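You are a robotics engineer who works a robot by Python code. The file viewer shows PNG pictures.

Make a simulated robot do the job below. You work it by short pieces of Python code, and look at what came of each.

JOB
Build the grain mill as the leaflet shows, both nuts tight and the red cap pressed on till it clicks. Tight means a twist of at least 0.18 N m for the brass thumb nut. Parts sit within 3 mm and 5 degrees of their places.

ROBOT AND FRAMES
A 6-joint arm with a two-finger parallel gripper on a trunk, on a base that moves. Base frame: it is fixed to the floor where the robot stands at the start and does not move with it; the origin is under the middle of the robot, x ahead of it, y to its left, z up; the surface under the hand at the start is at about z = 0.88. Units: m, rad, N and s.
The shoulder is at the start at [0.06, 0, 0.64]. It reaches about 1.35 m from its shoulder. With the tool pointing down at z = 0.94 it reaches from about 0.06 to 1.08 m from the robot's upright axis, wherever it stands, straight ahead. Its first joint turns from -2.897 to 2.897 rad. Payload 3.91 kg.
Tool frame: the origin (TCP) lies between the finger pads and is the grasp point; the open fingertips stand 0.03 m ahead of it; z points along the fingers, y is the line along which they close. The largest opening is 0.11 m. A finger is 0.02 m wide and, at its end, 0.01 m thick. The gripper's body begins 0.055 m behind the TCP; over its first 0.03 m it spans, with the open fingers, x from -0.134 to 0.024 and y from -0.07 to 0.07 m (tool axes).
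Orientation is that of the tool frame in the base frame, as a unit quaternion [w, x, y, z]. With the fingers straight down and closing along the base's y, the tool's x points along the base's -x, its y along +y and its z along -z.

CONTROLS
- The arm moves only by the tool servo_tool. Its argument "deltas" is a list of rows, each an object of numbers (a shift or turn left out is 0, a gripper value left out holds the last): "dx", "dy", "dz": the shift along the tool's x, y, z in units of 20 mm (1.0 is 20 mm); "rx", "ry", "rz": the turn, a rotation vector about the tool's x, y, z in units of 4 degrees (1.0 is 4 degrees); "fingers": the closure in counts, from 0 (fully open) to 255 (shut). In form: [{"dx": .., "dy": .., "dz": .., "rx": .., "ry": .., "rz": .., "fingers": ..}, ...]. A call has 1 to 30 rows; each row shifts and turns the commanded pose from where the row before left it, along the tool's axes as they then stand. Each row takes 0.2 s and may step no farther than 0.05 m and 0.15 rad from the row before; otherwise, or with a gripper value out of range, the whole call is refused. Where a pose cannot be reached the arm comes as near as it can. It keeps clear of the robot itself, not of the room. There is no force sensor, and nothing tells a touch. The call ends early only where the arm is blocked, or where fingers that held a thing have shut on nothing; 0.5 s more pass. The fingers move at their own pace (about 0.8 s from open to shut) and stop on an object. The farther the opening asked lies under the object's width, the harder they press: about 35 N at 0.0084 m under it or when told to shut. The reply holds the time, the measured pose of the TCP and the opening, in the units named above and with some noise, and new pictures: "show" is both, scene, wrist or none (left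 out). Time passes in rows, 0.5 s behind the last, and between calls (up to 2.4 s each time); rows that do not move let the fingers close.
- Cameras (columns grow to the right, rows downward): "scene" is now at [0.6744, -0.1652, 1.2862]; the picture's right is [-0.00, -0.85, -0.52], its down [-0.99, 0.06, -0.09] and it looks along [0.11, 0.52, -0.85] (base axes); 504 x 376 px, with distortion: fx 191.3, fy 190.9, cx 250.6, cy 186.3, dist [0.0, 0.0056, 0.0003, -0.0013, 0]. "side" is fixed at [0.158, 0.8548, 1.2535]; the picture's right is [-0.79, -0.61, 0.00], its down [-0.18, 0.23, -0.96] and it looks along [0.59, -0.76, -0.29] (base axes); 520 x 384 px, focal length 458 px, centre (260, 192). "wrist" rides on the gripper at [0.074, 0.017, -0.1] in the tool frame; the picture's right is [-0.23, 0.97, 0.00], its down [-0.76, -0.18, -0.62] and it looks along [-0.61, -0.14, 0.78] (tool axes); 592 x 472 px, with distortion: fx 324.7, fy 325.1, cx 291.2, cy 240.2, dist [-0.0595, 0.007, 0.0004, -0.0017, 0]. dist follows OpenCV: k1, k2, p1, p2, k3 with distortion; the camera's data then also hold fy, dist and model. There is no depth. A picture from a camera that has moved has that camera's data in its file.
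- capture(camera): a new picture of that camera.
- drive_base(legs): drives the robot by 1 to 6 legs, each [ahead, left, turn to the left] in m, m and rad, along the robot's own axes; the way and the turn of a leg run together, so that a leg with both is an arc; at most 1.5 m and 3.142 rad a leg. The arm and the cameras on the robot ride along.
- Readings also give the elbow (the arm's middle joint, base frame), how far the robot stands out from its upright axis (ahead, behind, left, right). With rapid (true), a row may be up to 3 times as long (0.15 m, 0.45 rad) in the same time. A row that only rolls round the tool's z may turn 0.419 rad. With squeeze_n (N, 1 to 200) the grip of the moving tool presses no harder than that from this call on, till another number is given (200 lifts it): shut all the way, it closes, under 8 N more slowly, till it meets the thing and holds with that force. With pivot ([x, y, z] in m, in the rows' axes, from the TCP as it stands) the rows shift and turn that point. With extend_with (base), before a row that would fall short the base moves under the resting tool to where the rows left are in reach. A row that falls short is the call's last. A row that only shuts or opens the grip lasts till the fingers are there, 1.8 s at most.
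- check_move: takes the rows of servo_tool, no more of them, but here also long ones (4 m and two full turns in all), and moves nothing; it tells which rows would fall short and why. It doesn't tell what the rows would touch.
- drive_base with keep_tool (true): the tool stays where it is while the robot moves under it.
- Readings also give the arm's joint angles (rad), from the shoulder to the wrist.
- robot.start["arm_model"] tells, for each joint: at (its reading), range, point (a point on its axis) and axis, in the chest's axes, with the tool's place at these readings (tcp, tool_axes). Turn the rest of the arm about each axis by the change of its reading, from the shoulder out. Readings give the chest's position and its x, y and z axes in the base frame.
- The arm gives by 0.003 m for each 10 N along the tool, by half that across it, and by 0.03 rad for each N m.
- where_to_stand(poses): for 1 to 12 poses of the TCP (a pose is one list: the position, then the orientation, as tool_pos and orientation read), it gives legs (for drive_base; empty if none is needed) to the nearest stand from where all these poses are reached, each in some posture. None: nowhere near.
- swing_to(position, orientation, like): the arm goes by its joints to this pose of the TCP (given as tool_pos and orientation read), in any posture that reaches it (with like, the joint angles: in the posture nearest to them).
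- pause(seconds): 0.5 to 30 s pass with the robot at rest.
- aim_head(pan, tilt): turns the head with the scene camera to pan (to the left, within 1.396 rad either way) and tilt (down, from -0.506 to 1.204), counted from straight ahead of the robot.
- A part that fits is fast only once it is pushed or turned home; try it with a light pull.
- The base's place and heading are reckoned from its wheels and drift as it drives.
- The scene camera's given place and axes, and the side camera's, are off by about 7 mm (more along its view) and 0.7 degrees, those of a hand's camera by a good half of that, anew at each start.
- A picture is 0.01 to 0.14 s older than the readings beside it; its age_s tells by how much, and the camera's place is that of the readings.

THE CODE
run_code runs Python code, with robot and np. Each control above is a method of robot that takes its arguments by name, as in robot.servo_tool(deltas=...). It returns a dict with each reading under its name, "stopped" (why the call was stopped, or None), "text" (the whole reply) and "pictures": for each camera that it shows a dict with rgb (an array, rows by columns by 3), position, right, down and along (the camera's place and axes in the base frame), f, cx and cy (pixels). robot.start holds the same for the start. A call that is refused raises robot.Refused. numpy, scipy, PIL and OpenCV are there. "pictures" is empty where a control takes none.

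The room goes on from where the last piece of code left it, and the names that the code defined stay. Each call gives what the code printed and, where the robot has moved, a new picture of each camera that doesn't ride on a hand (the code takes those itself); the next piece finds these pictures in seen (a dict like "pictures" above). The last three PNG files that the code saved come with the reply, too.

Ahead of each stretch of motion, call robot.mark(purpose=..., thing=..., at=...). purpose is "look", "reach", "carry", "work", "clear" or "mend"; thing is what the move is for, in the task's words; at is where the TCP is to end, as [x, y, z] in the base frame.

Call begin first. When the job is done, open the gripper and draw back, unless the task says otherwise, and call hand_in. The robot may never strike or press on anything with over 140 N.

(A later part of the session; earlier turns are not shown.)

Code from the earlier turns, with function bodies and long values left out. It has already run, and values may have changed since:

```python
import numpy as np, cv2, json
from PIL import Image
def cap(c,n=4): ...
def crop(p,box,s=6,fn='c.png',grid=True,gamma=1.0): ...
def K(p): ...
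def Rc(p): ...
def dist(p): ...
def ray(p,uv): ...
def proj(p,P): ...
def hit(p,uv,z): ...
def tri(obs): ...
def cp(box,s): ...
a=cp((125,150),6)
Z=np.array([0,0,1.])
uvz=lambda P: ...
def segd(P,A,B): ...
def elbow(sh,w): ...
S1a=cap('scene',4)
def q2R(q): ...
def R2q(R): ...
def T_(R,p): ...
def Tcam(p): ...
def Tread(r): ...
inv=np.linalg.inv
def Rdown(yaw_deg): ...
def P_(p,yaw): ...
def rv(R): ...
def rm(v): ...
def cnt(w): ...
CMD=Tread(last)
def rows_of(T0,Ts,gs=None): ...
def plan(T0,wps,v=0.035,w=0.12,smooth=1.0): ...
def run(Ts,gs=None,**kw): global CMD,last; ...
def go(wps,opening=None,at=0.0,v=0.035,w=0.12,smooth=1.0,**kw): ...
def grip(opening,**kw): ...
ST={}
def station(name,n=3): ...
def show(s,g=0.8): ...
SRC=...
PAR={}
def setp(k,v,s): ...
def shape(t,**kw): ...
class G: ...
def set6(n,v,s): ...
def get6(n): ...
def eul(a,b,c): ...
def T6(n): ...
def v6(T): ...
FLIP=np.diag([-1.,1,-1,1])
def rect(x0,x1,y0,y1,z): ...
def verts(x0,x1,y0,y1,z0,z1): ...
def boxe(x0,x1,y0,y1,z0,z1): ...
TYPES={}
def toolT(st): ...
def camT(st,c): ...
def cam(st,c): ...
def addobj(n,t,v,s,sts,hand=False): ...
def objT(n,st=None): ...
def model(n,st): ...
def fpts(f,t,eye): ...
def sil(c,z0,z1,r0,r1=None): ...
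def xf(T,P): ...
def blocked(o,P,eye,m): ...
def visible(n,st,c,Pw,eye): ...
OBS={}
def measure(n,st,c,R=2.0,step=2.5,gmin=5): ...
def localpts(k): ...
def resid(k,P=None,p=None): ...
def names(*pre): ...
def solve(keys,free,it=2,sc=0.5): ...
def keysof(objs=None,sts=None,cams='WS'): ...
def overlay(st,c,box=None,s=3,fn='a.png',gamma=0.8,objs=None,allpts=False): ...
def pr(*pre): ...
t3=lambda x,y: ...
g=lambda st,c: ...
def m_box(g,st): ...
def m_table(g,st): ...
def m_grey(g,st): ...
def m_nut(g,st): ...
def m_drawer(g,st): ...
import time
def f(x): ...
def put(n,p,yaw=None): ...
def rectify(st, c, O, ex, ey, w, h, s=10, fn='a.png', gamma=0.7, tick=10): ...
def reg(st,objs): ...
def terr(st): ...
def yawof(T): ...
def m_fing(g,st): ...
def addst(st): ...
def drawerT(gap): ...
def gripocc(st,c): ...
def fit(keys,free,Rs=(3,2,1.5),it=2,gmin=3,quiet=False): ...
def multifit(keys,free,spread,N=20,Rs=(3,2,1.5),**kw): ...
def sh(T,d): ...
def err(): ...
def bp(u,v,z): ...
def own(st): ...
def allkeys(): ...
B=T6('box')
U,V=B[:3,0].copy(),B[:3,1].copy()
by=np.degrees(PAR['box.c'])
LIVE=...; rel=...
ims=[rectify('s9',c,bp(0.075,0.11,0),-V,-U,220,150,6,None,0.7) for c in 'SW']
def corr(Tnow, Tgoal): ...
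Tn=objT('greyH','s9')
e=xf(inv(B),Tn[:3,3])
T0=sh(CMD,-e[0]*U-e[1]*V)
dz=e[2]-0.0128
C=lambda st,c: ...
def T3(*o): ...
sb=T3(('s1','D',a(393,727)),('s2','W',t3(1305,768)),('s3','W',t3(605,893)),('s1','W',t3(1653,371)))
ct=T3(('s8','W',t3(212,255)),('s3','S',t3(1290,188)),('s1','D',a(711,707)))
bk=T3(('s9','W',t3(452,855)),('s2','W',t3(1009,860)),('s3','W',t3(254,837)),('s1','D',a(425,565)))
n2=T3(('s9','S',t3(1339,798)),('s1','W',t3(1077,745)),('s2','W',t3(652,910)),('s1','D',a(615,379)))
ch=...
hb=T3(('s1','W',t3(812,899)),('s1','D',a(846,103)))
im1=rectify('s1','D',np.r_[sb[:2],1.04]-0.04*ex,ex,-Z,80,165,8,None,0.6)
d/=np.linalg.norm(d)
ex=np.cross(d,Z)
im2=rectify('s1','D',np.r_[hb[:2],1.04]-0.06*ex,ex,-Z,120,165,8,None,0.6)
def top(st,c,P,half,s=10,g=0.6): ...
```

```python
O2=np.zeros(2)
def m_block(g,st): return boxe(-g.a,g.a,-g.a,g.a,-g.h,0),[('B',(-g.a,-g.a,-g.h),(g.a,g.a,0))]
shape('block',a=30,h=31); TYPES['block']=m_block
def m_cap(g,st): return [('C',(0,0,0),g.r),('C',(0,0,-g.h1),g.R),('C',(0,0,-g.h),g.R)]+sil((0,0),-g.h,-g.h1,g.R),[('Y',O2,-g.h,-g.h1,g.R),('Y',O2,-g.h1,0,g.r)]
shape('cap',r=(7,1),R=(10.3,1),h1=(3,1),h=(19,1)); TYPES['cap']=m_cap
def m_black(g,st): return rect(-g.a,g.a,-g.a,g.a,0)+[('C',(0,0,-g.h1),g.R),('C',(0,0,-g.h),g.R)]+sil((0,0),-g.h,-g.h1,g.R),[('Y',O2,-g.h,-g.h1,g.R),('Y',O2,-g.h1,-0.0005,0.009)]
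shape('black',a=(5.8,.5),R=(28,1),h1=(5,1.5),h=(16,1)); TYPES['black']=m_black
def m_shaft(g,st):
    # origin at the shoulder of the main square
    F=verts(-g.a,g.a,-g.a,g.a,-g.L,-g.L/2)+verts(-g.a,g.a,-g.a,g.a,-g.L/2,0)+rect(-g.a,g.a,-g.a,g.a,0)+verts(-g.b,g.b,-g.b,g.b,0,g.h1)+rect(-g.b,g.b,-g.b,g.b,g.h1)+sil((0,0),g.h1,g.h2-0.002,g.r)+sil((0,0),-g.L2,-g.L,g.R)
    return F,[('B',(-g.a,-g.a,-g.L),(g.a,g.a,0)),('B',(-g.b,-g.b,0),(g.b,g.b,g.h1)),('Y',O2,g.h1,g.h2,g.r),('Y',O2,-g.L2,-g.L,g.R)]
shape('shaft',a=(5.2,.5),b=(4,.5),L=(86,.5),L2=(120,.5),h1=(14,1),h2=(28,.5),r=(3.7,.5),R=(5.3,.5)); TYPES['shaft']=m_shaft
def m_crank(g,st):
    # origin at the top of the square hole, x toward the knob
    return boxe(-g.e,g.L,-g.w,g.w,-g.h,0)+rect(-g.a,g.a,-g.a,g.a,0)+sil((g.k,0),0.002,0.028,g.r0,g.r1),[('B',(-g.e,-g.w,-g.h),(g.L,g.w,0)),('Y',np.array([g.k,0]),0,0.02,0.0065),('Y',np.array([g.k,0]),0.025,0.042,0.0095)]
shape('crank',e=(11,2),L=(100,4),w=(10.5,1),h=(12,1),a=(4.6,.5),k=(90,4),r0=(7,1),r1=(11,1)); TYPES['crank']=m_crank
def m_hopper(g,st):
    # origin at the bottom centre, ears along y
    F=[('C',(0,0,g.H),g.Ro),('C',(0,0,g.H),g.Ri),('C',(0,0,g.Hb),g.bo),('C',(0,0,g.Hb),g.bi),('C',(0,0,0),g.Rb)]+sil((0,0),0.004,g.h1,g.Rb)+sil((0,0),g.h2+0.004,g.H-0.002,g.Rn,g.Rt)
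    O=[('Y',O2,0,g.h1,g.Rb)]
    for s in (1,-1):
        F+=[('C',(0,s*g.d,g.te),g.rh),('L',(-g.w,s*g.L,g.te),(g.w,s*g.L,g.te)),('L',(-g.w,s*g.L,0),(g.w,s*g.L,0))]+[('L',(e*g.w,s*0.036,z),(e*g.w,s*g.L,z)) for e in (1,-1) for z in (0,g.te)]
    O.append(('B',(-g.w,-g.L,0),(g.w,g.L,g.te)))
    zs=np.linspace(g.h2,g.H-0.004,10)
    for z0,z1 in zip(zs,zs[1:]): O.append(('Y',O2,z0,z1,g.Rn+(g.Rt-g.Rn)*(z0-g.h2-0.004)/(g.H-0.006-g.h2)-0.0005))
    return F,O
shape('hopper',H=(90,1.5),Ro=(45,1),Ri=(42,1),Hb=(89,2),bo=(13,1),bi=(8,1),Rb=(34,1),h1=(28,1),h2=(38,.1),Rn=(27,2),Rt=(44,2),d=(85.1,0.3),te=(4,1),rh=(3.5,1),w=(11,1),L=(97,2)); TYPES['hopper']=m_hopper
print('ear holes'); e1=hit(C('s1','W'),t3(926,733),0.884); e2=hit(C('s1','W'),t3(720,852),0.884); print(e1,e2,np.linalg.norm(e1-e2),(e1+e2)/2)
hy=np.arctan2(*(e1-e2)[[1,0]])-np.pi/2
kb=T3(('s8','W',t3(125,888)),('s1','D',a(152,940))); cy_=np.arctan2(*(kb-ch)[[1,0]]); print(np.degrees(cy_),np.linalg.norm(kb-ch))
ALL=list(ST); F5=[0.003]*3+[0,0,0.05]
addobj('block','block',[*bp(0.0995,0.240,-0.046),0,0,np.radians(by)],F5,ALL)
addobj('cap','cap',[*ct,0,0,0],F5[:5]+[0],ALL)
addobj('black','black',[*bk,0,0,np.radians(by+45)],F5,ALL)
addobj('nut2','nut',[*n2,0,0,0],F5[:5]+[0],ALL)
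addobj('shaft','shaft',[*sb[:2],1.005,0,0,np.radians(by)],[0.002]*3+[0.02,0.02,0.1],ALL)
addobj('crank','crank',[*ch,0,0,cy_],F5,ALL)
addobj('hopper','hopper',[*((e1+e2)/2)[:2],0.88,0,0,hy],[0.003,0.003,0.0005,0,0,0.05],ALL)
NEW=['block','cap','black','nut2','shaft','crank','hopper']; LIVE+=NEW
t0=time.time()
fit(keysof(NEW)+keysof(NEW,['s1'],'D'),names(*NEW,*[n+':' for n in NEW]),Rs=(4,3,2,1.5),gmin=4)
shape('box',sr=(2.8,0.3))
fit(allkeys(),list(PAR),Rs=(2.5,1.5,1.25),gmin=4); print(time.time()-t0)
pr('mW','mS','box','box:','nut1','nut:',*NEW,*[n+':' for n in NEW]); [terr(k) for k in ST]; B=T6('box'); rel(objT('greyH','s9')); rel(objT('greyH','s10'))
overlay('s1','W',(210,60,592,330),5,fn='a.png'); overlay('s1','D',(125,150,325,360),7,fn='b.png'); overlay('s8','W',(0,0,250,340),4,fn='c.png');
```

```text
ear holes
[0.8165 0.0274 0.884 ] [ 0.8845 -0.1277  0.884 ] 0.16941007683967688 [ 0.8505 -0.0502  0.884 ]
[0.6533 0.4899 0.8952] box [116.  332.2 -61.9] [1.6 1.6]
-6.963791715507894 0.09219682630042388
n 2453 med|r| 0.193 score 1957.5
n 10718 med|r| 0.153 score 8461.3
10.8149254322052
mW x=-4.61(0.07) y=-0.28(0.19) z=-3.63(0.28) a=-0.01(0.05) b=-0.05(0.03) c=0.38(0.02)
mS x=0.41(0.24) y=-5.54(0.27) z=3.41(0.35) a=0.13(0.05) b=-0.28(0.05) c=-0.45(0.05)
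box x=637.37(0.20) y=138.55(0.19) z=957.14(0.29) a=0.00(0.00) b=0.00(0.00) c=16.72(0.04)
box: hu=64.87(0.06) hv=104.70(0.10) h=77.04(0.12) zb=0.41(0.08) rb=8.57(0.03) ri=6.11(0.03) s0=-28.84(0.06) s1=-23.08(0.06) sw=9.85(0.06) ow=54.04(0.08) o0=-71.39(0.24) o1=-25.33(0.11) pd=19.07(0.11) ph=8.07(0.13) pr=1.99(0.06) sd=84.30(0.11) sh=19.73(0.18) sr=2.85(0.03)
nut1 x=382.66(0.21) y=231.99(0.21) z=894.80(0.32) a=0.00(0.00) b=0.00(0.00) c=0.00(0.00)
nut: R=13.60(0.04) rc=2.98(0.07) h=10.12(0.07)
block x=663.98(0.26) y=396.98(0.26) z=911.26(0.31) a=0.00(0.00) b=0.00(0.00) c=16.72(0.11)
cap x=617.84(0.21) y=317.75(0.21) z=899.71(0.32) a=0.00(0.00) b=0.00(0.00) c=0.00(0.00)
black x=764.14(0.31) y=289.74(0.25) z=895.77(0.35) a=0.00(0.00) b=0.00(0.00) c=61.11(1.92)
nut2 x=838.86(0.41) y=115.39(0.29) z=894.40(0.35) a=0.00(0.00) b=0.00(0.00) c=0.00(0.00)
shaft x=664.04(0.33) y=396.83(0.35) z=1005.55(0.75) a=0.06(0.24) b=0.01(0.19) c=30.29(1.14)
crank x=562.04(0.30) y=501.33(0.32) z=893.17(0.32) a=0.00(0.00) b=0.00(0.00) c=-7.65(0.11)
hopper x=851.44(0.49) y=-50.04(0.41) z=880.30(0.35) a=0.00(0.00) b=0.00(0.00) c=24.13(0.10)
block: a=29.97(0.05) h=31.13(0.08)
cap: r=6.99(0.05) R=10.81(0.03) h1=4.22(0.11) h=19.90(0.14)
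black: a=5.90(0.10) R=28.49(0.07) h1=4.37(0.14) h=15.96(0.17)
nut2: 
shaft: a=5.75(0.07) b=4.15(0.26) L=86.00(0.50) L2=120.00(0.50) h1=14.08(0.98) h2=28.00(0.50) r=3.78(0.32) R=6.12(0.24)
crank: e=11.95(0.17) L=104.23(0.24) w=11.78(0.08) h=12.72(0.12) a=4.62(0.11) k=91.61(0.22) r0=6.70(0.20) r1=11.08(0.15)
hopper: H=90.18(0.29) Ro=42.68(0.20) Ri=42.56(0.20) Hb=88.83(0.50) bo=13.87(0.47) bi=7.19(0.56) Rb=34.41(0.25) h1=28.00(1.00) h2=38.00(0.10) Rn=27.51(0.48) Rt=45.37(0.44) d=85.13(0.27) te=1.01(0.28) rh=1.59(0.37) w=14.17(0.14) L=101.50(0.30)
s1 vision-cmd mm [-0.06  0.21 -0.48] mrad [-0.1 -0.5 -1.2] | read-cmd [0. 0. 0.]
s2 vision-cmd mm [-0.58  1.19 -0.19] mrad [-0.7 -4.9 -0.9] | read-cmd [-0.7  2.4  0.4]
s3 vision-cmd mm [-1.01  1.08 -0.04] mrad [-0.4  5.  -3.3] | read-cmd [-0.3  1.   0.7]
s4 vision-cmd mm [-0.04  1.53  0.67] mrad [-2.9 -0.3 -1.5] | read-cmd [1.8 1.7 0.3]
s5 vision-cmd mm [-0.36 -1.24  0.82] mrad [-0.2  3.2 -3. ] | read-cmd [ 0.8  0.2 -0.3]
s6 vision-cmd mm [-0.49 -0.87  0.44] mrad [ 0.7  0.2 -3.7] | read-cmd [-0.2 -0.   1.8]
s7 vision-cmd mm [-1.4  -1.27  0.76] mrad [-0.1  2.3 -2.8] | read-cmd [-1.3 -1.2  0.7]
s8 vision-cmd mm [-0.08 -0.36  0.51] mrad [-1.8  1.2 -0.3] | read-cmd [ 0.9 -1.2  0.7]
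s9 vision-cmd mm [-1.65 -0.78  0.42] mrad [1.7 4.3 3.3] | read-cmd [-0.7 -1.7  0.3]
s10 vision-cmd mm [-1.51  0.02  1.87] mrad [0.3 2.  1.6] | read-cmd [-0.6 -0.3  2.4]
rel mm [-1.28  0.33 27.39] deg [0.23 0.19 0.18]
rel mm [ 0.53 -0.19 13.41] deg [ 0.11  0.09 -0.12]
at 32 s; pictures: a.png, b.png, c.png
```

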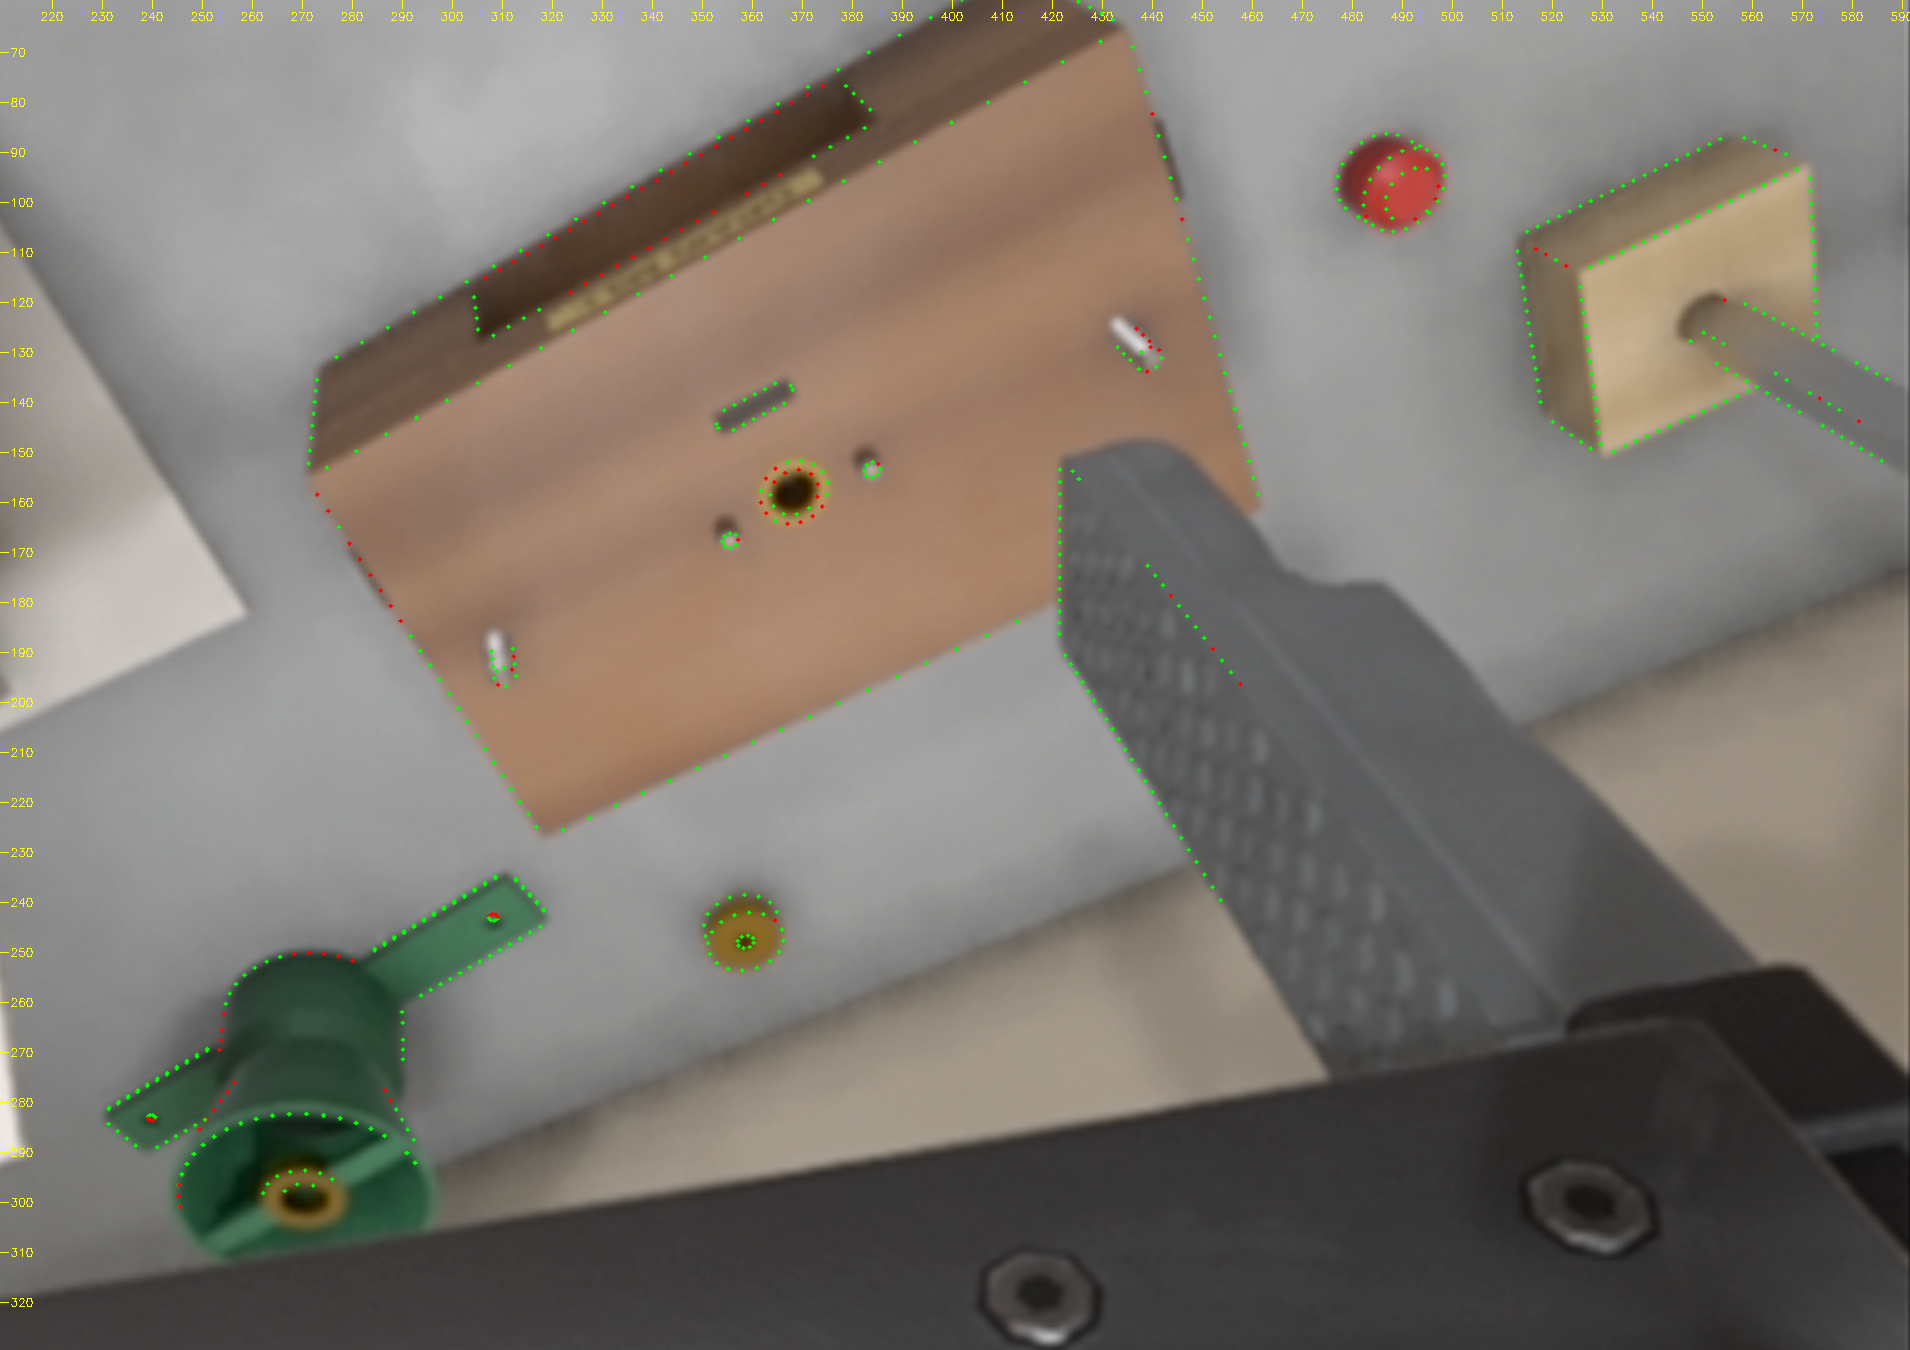

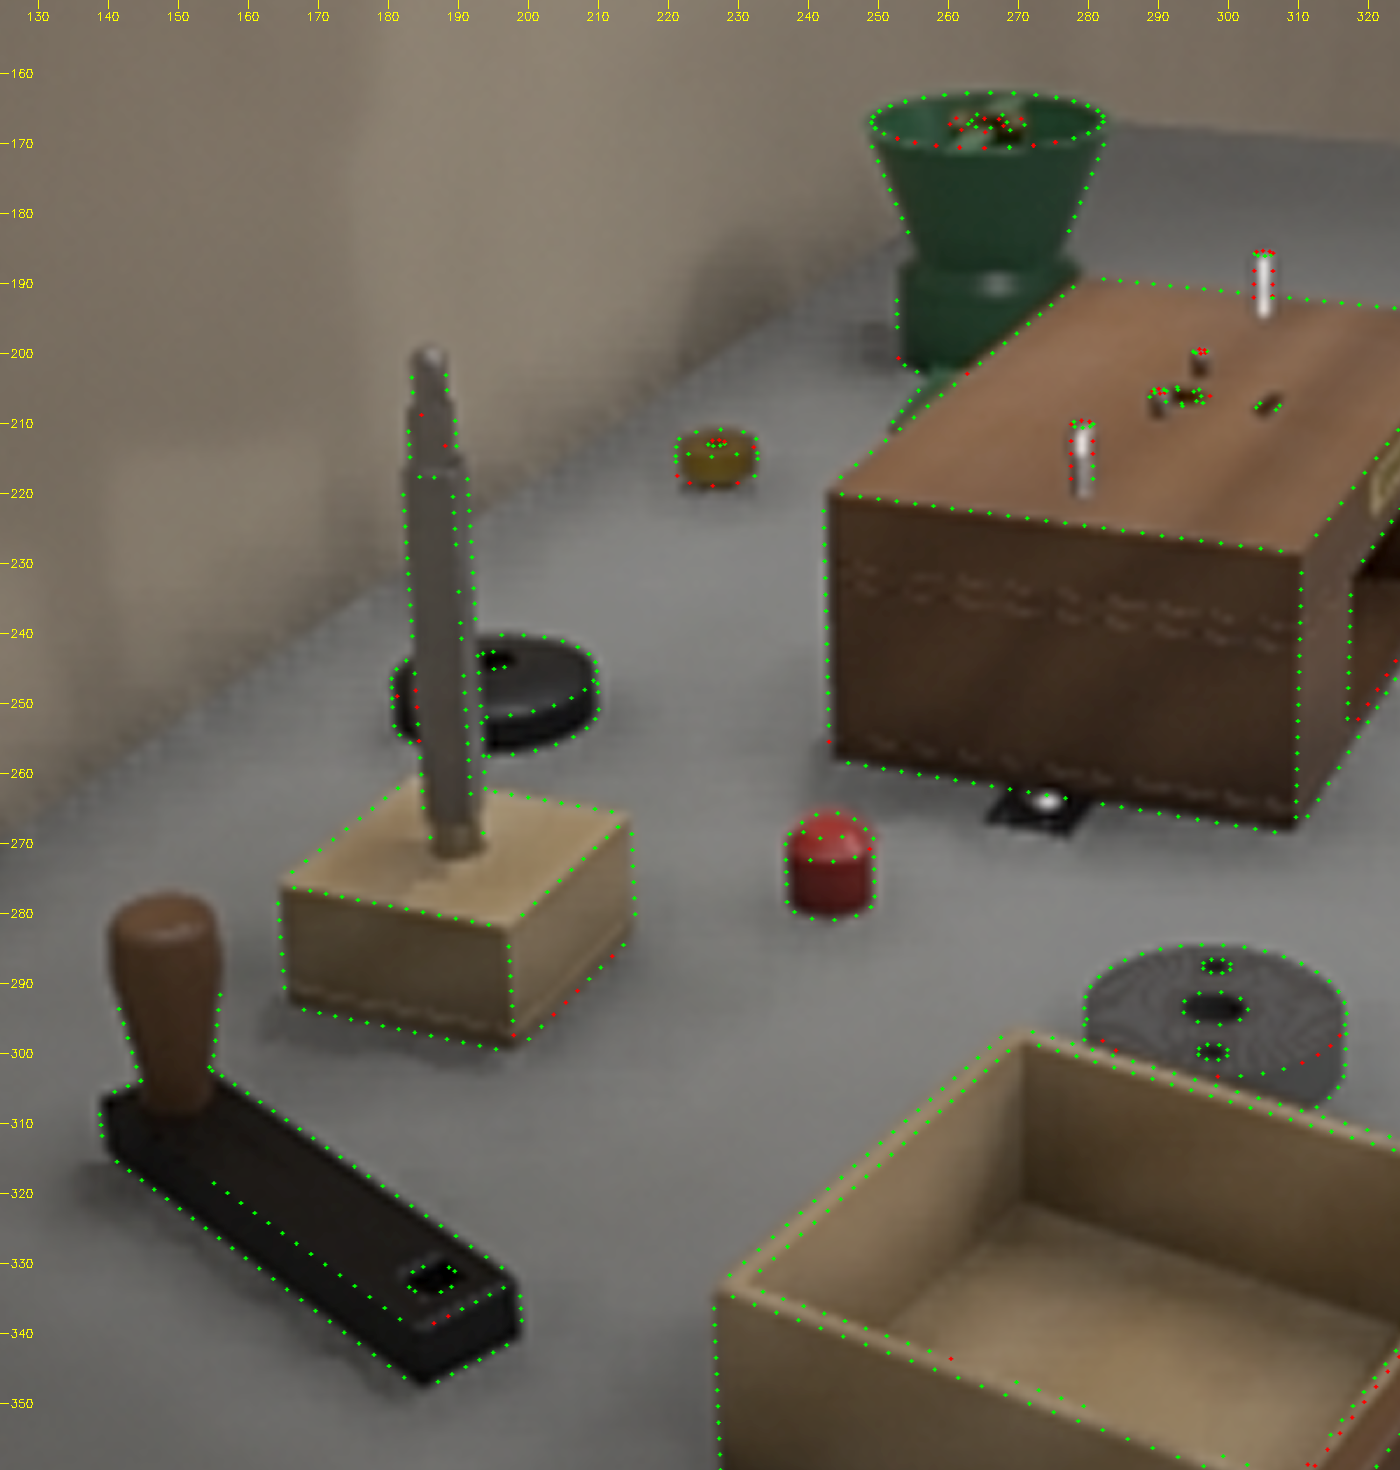

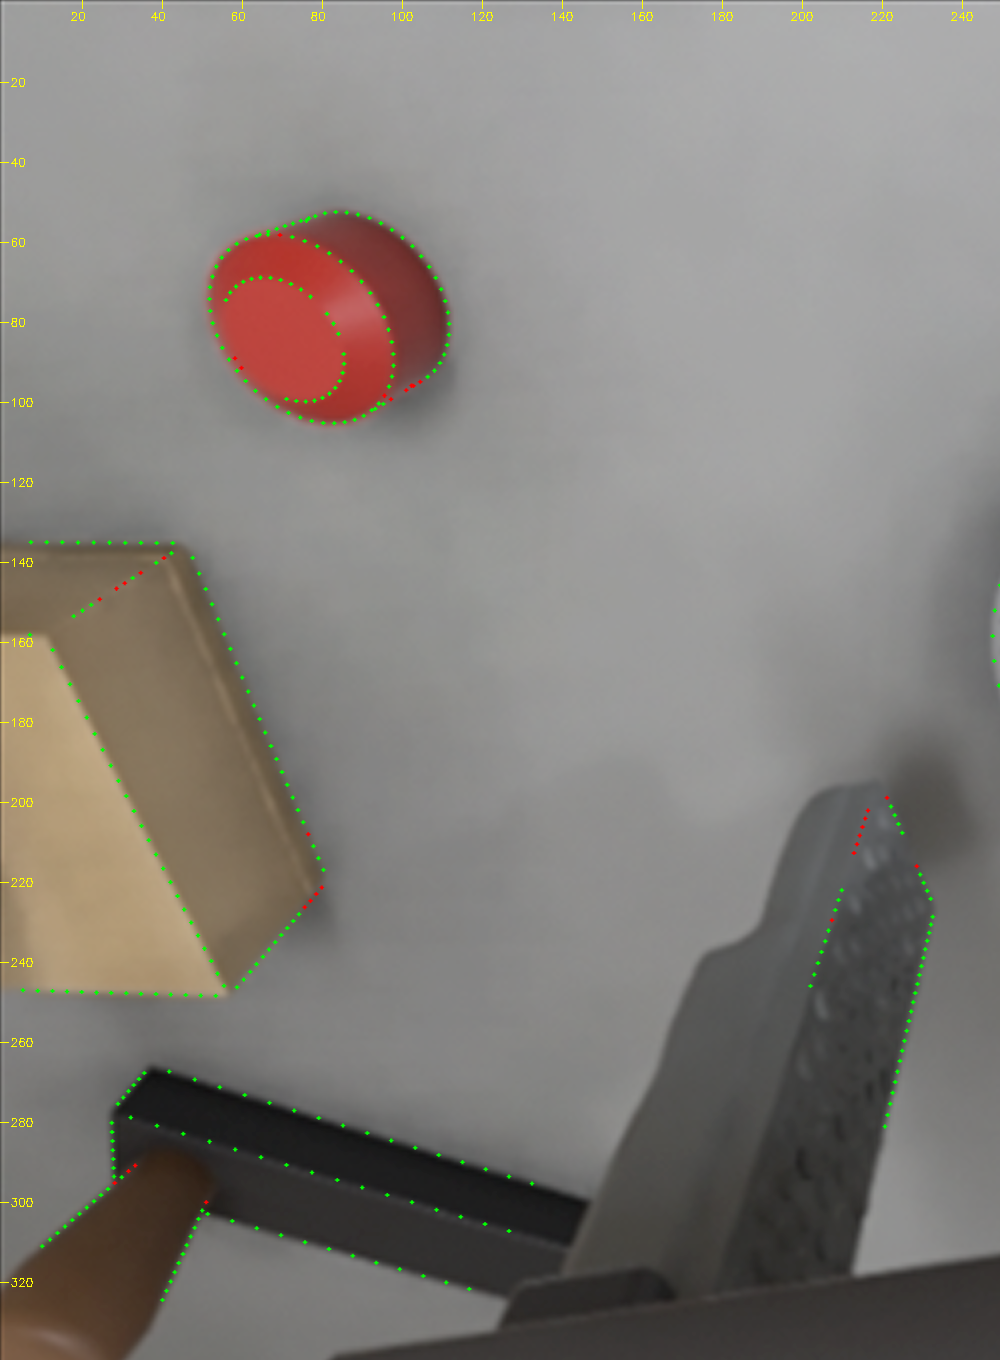

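```python
U,V=B[:3,0].copy(),B[:3,1].copy(); by=np.degrees(PAR['box.c'])
shape('hopper',Ro=(45.5,0.3),te=(3,0.5),rh=(3.7,0.3)); shape('box',sd=(85,0.05))
Tg=objT('greyH','s10')
robot.mark(purpose='clear',thing='grey millstone',at=(CMD[:3,3]+0.04*Z).tolist())
grip(0.067)
sp=T6('shaft')[:3,3]
robot.mark(purpose='reach',thing='shaft',at=[sp[0],sp[1],1.013])
go([sh(CMD,0.04*Z),P_(bp(0.04,0.10,0.12),by+92),P_([sp[0],sp[1],1.075],by+95)],opening=0.03,at=0.4,v=[0.022,0.035,0.035])
s=station('s11'); addobj('grey2','grey',v6(Tg),[0.001]*3+[0.001,0.001,0.03],[]); LIVE.append('grey2'); reg('s11',LIVE)
fit(keysof([n for n in LIVE if n!='shaft'],sts=['s11']),own('s11'),Rs=(5,3,2,1.5),gmin=4); terr('s11')
overlay('s11','S',fn='a.png',gamma=0.7)
Image.fromarray(np.hstack([crop(s['S'],(215,150,295,280),9,None,gamma=0.7),crop(s['W'],(260,70,340,200),9,None,gamma=0.9)])).save('b.png')
```

```text
t 32.9 pos [0.6396 0.1371 0.9896] yaw 106.51 err mm [ 0.2 -1.6  1. ] mrad [2.8 0.4 1. ] open 0.0672 stopped None
t 35.9 pos [0.665  0.3966 1.0749] yaw 111.44 err mm [ 1.  -0.2 -0.1] mrad [-1.1 -1.7 -4.8] open 0.0302 stopped None
s11 W->S [0.0152 0.0661 0.1405] [ 0.0386 -1.5513  2.4649]
n 982 med|r| 0.172 score 741.1
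s11 vision-cmd mm [-0.76  0.23  0.12] mrad [-2.5  0.2 -5.4] | read-cmd [ 1.  -0.2 -0.1]
at 36 s; pictures: scene, side, a.png, b.png
```

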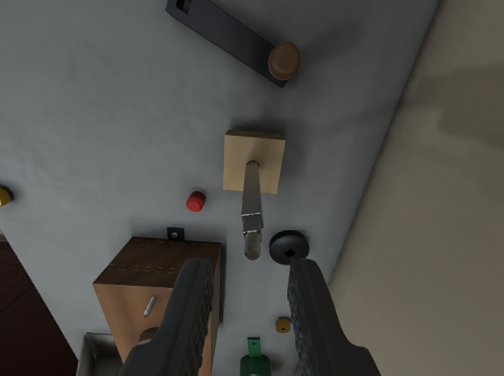

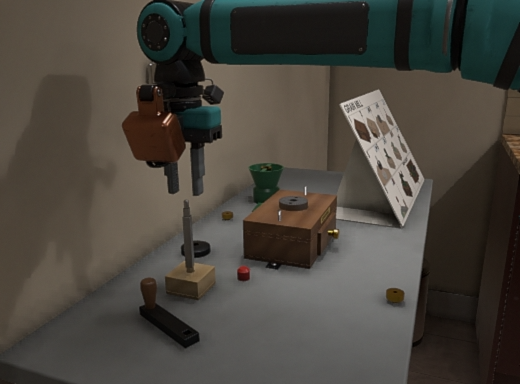

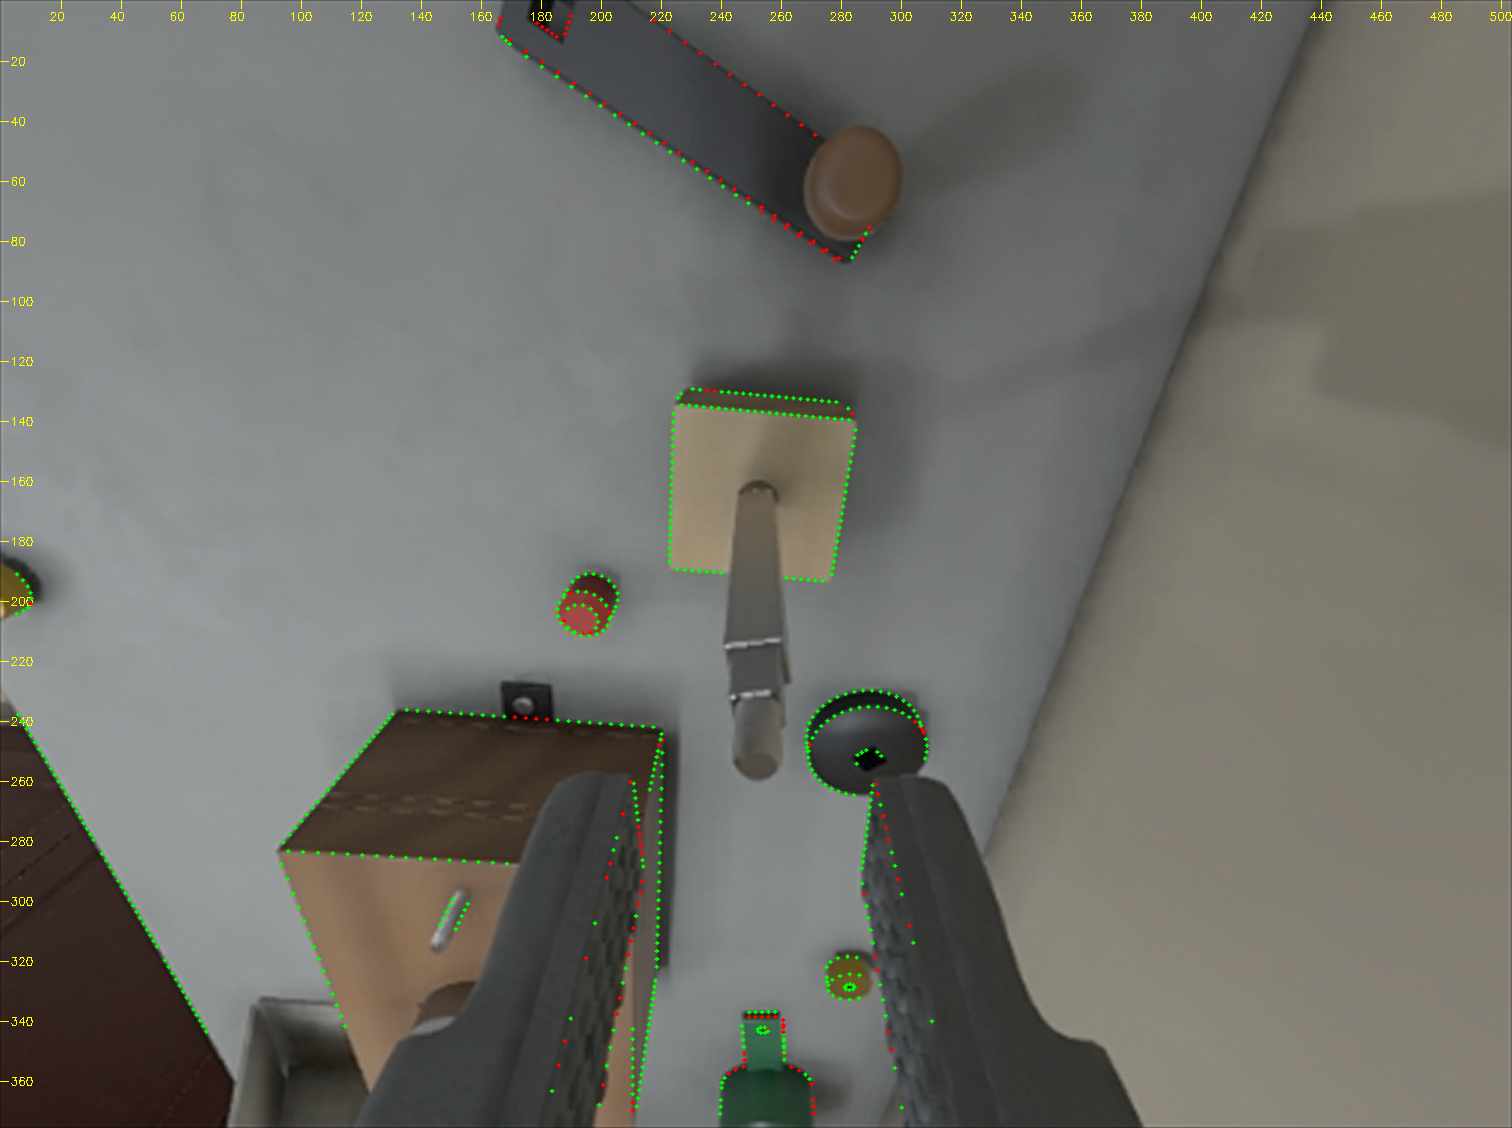

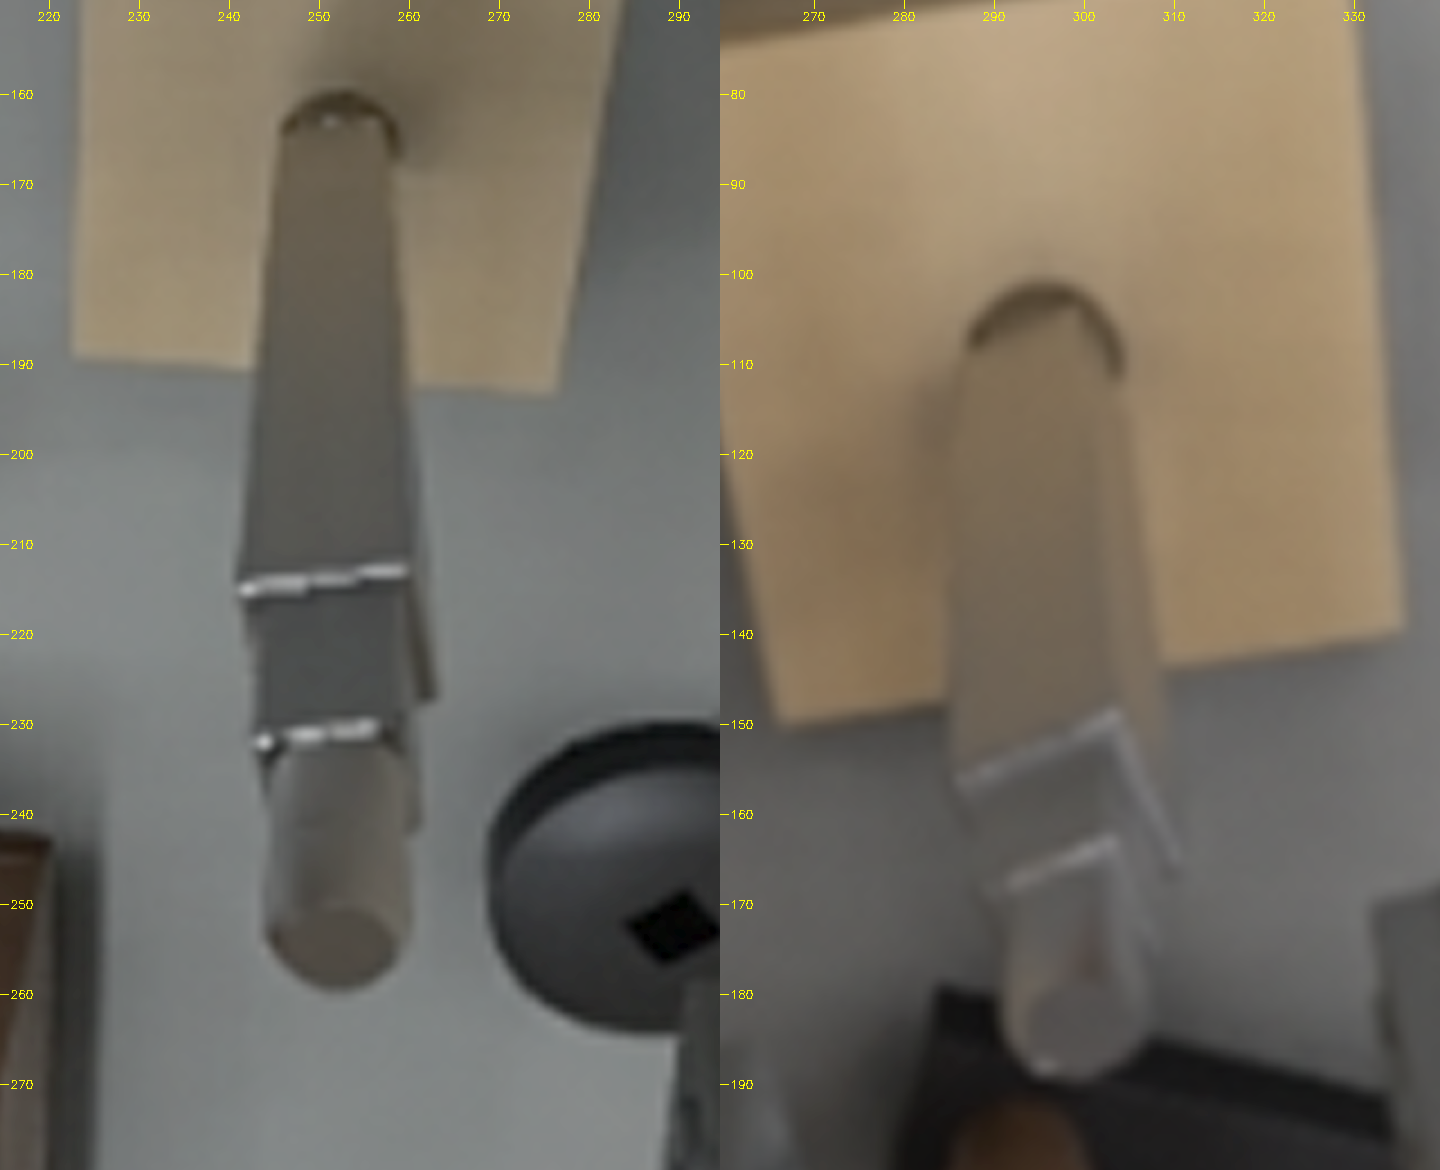

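```python
src_m=SRC[SRC.index('def measure('):SRC.index('def localpts(')]
src_m=src_m.replace("    g=np.linalg.norm(prof[:,4:]","    prof=np.clip(prof,1,255); mid=(prof.max(1,keepdims=True)+prof.min(1,keepdims=True))/2; prof=mid*(prof/mid)**GAM[c]/GAM[c]\n    g=np.linalg.norm(prof[:,4:]")
exec(src_m)
cs=cp((215,150),9); cw=cp((260,70),9)
for c,z,p1,p2 in [('S',1.0055,cs(243,590),cs(405,569)),('S',1.0195,cs(262,742),cs(376,727)),('W',1.0055,cw(962-720,783),cw(1115-720,716)),('W',1.0055,cw(1115-720,716),cw(1178-720,876))]:
    A_,B_=hit(C('s11',c),p1,z),hit(C('s11',c),p2,z); d=B_-A_; print(c,np.degrees(np.arctan2(d[1],d[0]))%90,np.linalg.norm(d))
T3(('s11','S',cs(341,950)),('s11','W',cw(1080-720,1030))); 
P0=dict(PAR)
for gm in (1.0,1.6,2.2):
    PAR.update(P0); GAM={c:gm for c in 'WSD'}
    fit(allkeys(),list(PAR),Rs=(2,1.5,1.25),gmin=4)
    print(gm,{c:round(float(np.mean(np.minimum(abs(np.concatenate([resid(k) for k in allkeys() if k in OBS and k[2]==c])),0.7))),4) for c in 'WSD'}); pr('shaft','shaft:','grey:','black:','nut:','fing:')
```

```text
S 30.75635220810733 0.010772087216527275
S 31.353750535993637 0.006788108373314618
W 32.805506486494295 0.010493577193510212
W 29.53898756088745 0.01162231403984159
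[0.664  0.3973 1.034 ] box [ 99.9 240.1  76.9] [0.1 0.1]
n 11959 med|r| 0.155 score 9365.7
1.0 {'W': 0.2409, 'S': 0.2164, 'D': 0.2347}
shaft x=664.16(0.22) y=397.11(0.23) z=1007.52(0.36) a=-0.07(0.12) b=0.00(0.07) c=30.12(0.45)
shaft: a=5.84(0.03) b=4.50(0.06) L=86.00(0.50) L2=120.00(0.50) h1=13.71(0.22) h2=28.00(0.50) r=3.95(0.07) R=6.09(0.19)
grey: R=28.96(0.03) rc=7.26(0.02) d=18.95(0.03) rh=3.32(0.02) h=12.79(0.10)
black: a=5.92(0.10) R=28.53(0.07) h1=4.34(0.14) h=16.01(0.16)
nut: R=13.61(0.04) rc=2.98(0.07) h=10.14(0.07)
fing: w=9.76(0.04) w2=9.71(0.04) tip=30.04(0.25) dh=0.55(0.05) o_s1=0.00(0.02) o_s2=-0.01(0.02) o_s3=0.01(0.02) o_s4=-0.01(0.05) o_s5=-0.19(0.07) o_s6=-0.31(0.07) o_s7=-0.13(0.05) o_s8=0.25(0.04) o_s9=0.15(0.05) o_s10=0.15(0.05) o_s11=0.11(0.05)
n 11916 med|r| 0.131 score 9431.9
1.6 {'W': 0.2223, 'S': 0.2119, 'D': 0.2015}
shaft x=664.22(0.22) y=397.11(0.23) z=1007.56(0.36) a=-0.03(0.12) b=0.00(0.07) c=30.46(0.44)
shaft: a=5.89(0.03) b=4.53(0.06) L=86.00(0.50) L2=120.00(0.50) h1=13.68(0.22) h2=28.00(0.50) r=3.97(0.07) R=6.20(0.19)
grey: R=28.93(0.03) rc=7.39(0.02) d=18.97(0.03) rh=3.46(0.02) h=13.01(0.10)
black: a=6.31(0.10) R=28.68(0.07) h1=4.02(0.14) h=16.22(0.16)
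nut: R=13.71(0.04) rc=3.26(0.07) h=10.05(0.07)
fing: w=9.82(0.04) w2=9.79(0.04) tip=30.08(0.25) dh=0.56(0.05) o_s1=-0.00(0.02) o_s2=-0.01(0.02) o_s3=0.01(0.02) o_s4=-0.02(0.05) o_s5=-0.10(0.07) o_s6=-0.27(0.07) o_s7=-0.12(0.05) o_s8=0.23(0.04) o_s9=0.15(0.05) o_s10=0.16(0.05) o_s11=0.10(0.05)
n 11849 med|r| 0.133 score 9379.7
2.2 {'W': 0.2217, 'S': 0.2227, 'D': 0.1893}
shaft x=664.31(0.22) y=397.14(0.23) z=1007.63(0.36) a=0.00(0.12) b=0.01(0.07) c=30.58(0.44)
shaft: a=5.93(0.03) b=4.58(0.06) L=86.00(0.50) L2=120.00(0.50) h1=13.71(0.22) h2=28.00(0.50) r=3.98(0.07) R=6.37(0.19)
grey: R=28.91(0.03) rc=7.48(0.02) d=18.98(0.03) rh=3.55(0.02) h=13.25(0.11)
black: a=6.58(0.10) R=28.78(0.07) h1=3.77(0.14) h=16.36(0.16)
nut: R=13.81(0.04) rc=3.44(0.06) h=9.96(0.07)
fing: w=9.89(0.04) w2=9.87(0.04) tip=30.12(0.25) dh=0.58(0.05) o_s1=-0.00(0.02) o_s2=-0.01(0.02) o_s3=0.02(0.02) o_s4=-0.04(0.05) o_s5=-0.05(0.07) o_s6=-0.26(0.07) o_s7=-0.13(0.05) o_s8=0.21(0.04) o_s9=0.13(0.05) o_s10=0.15(0.05) o_s11=0.07(0.05)
at 36 s; pictures: none, as the robot has not moved
```

```python
GAM={'W':2.0,'S':1.5,'D':2.2}; fit(allkeys(),list(PAR),Rs=(1.5,1.25),gmin=4); pr('box','box:','shaft','grey2'); terr('s11')
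B=T6('box'); U,V=B[:3,0].copy(),B[:3,1].copy(); by=np.degrees(PAR['box.c'])
Sf=T6('shaft'); off=toolT('s11')[:3,3]-ST['s11']['cmd'][:3,3]
gp=np.r_[Sf[:2,3]-off[:2],1.015]
go([P_(gp+0.03*Z,120.9),P_(gp,120.9)],v=0.022); r=grip(0.0)
if 0.009<r['opening']<0.0128:
    Hs=T_(np.diag([-1.,1,-1])@eul(0,0,-np.pi/2),[0,0,1.015-Sf[2,3]])
    tp=P_(bp(0.0012,0.0,0.0134+0.008+0.131),by+90)
    robot.mark(purpose='carry',thing='shaft',at=bp(0,0,0.111).tolist())
    go([sh(CMD,0.045*Z),sh(CMD,0.075*Z),P_(bp(0.06,0.16,0.172),by+99),P_(bp(0.008,0.02,0.172),by+90),tp],v=[0.015,0.03,0.035,0.035,0.018],smooth=0.8)
    s=station('s12'); LIVE.remove('shaft'); addobj('shaftH','shaft',v6(FLIP@Hs),[0.001,0.0003,0.001,0.03,0.005,0.01],[],hand=True); reg('s12',LIVE+['shaftH'])
    fit(keysof(LIVE,sts=['s12']),own('s12')+names('grey2'),Rs=(5,3,2,1.5),gmin=4); terr('s12')
    fit(keysof(sts=['s12'])+[('shaftH','s12','D')],own('s12')+names('grey2','shaftH'),Rs=(3,2,1.5),gmin=4); terr('s12'); pr('shaftH'); rel(T6('grey2')); rel(objT('shaftH','s12'))
    overlay('s12','S',(150,60,350,376),4,fn='a.png',gamma=0.7); overlay('s12','W',(200,30,400,300),4,fn='b.png'); overlay('s12','D',(255,110,335,220),10,fn='c.png')
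```

```text
n 11854 med|r| 0.126 score 9429.5
box x=637.57(0.18) y=138.39(0.18) z=957.53(0.28) a=0.00(0.00) b=0.00(0.00) c=16.74(0.04)
box: hu=64.91(0.05) hv=104.89(0.08) h=77.60(0.11) zb=0.37(0.08) rb=8.63(0.03) ri=6.31(0.03) s0=-29.01(0.05) s1=-22.97(0.05) sw=10.01(0.05) ow=54.26(0.08) o0=-71.25(0.25) o1=-25.31(0.10) pd=19.15(0.10) ph=8.06(0.14) pr=1.88(0.06) sd=84.97(0.05) sh=19.05(0.19) sr=2.95(0.02)
shaft x=664.25(0.22) y=397.13(0.23) z=1007.67(0.36) a=0.01(0.12) b=-0.01(0.07) c=30.24(0.44)
grey2 x=637.94(1.00) y=138.51(1.00) z=970.55(1.00) a=0.11(0.06) b=0.09(0.06) c=16.60(1.72)
s11 vision-cmd mm [-0.51  0.08 -0.04] mrad [-1.4  0.3 -4.9] | read-cmd [ 1.  -0.2 -0.1]
t 37.4 pos [0.6657 0.3977 1.0139] yaw 120.67 err mm [ 0.9  0.7 -1.1] mrad [-1.7  1.  -4.1] open 0.0302 stopped None
t 38.0 pos [0.6654 0.3981 1.0145] yaw 120.67 err mm [ 0.6  1.1 -0.5] mrad [-3.5  2.  -4.1] open 0.0116 stopped None
t 41.5 pos [0.6386 0.1371 1.1091] yaw 106.51 err mm [-0.1 -1.6 -0.8] mrad [-2.8 -0.4 -3.9] open 0.0115 stopped None
s12 W->S [0.0143 0.0666 0.1408] [ 0.037  -1.5517  2.4665]
n 1096 med|r| 0.168 score 881.9
s12 vision-cmd mm [-0.39 -1.22  0.01] mrad [-0.3 -1.  -2.4] | read-cmd [-0.1 -1.6 -0.8]
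n 1317 med|r| 0.181 score 1014.8
s12 vision-cmd mm [-0.32 -1.29 -0.03] mrad [-0.1 -0.8 -2.3] | read-cmd [-0.1 -1.6 -0.8]
shaftH x=0.25(0.10) y=0.10(0.05) z=-6.94(0.10) a=-0.08(0.24) b=-0.11(0.05) c=-91.19(0.39)
rel mm [ 0.42 -0.57 13.39] deg [ 0.11  0.09 -0.36]
rel mm [  0.43  -0.9  145.43] deg [-0.1  -0.16 -1.32]
at 42 s; pictures: scene, side, a.png, b.png, c.png
```

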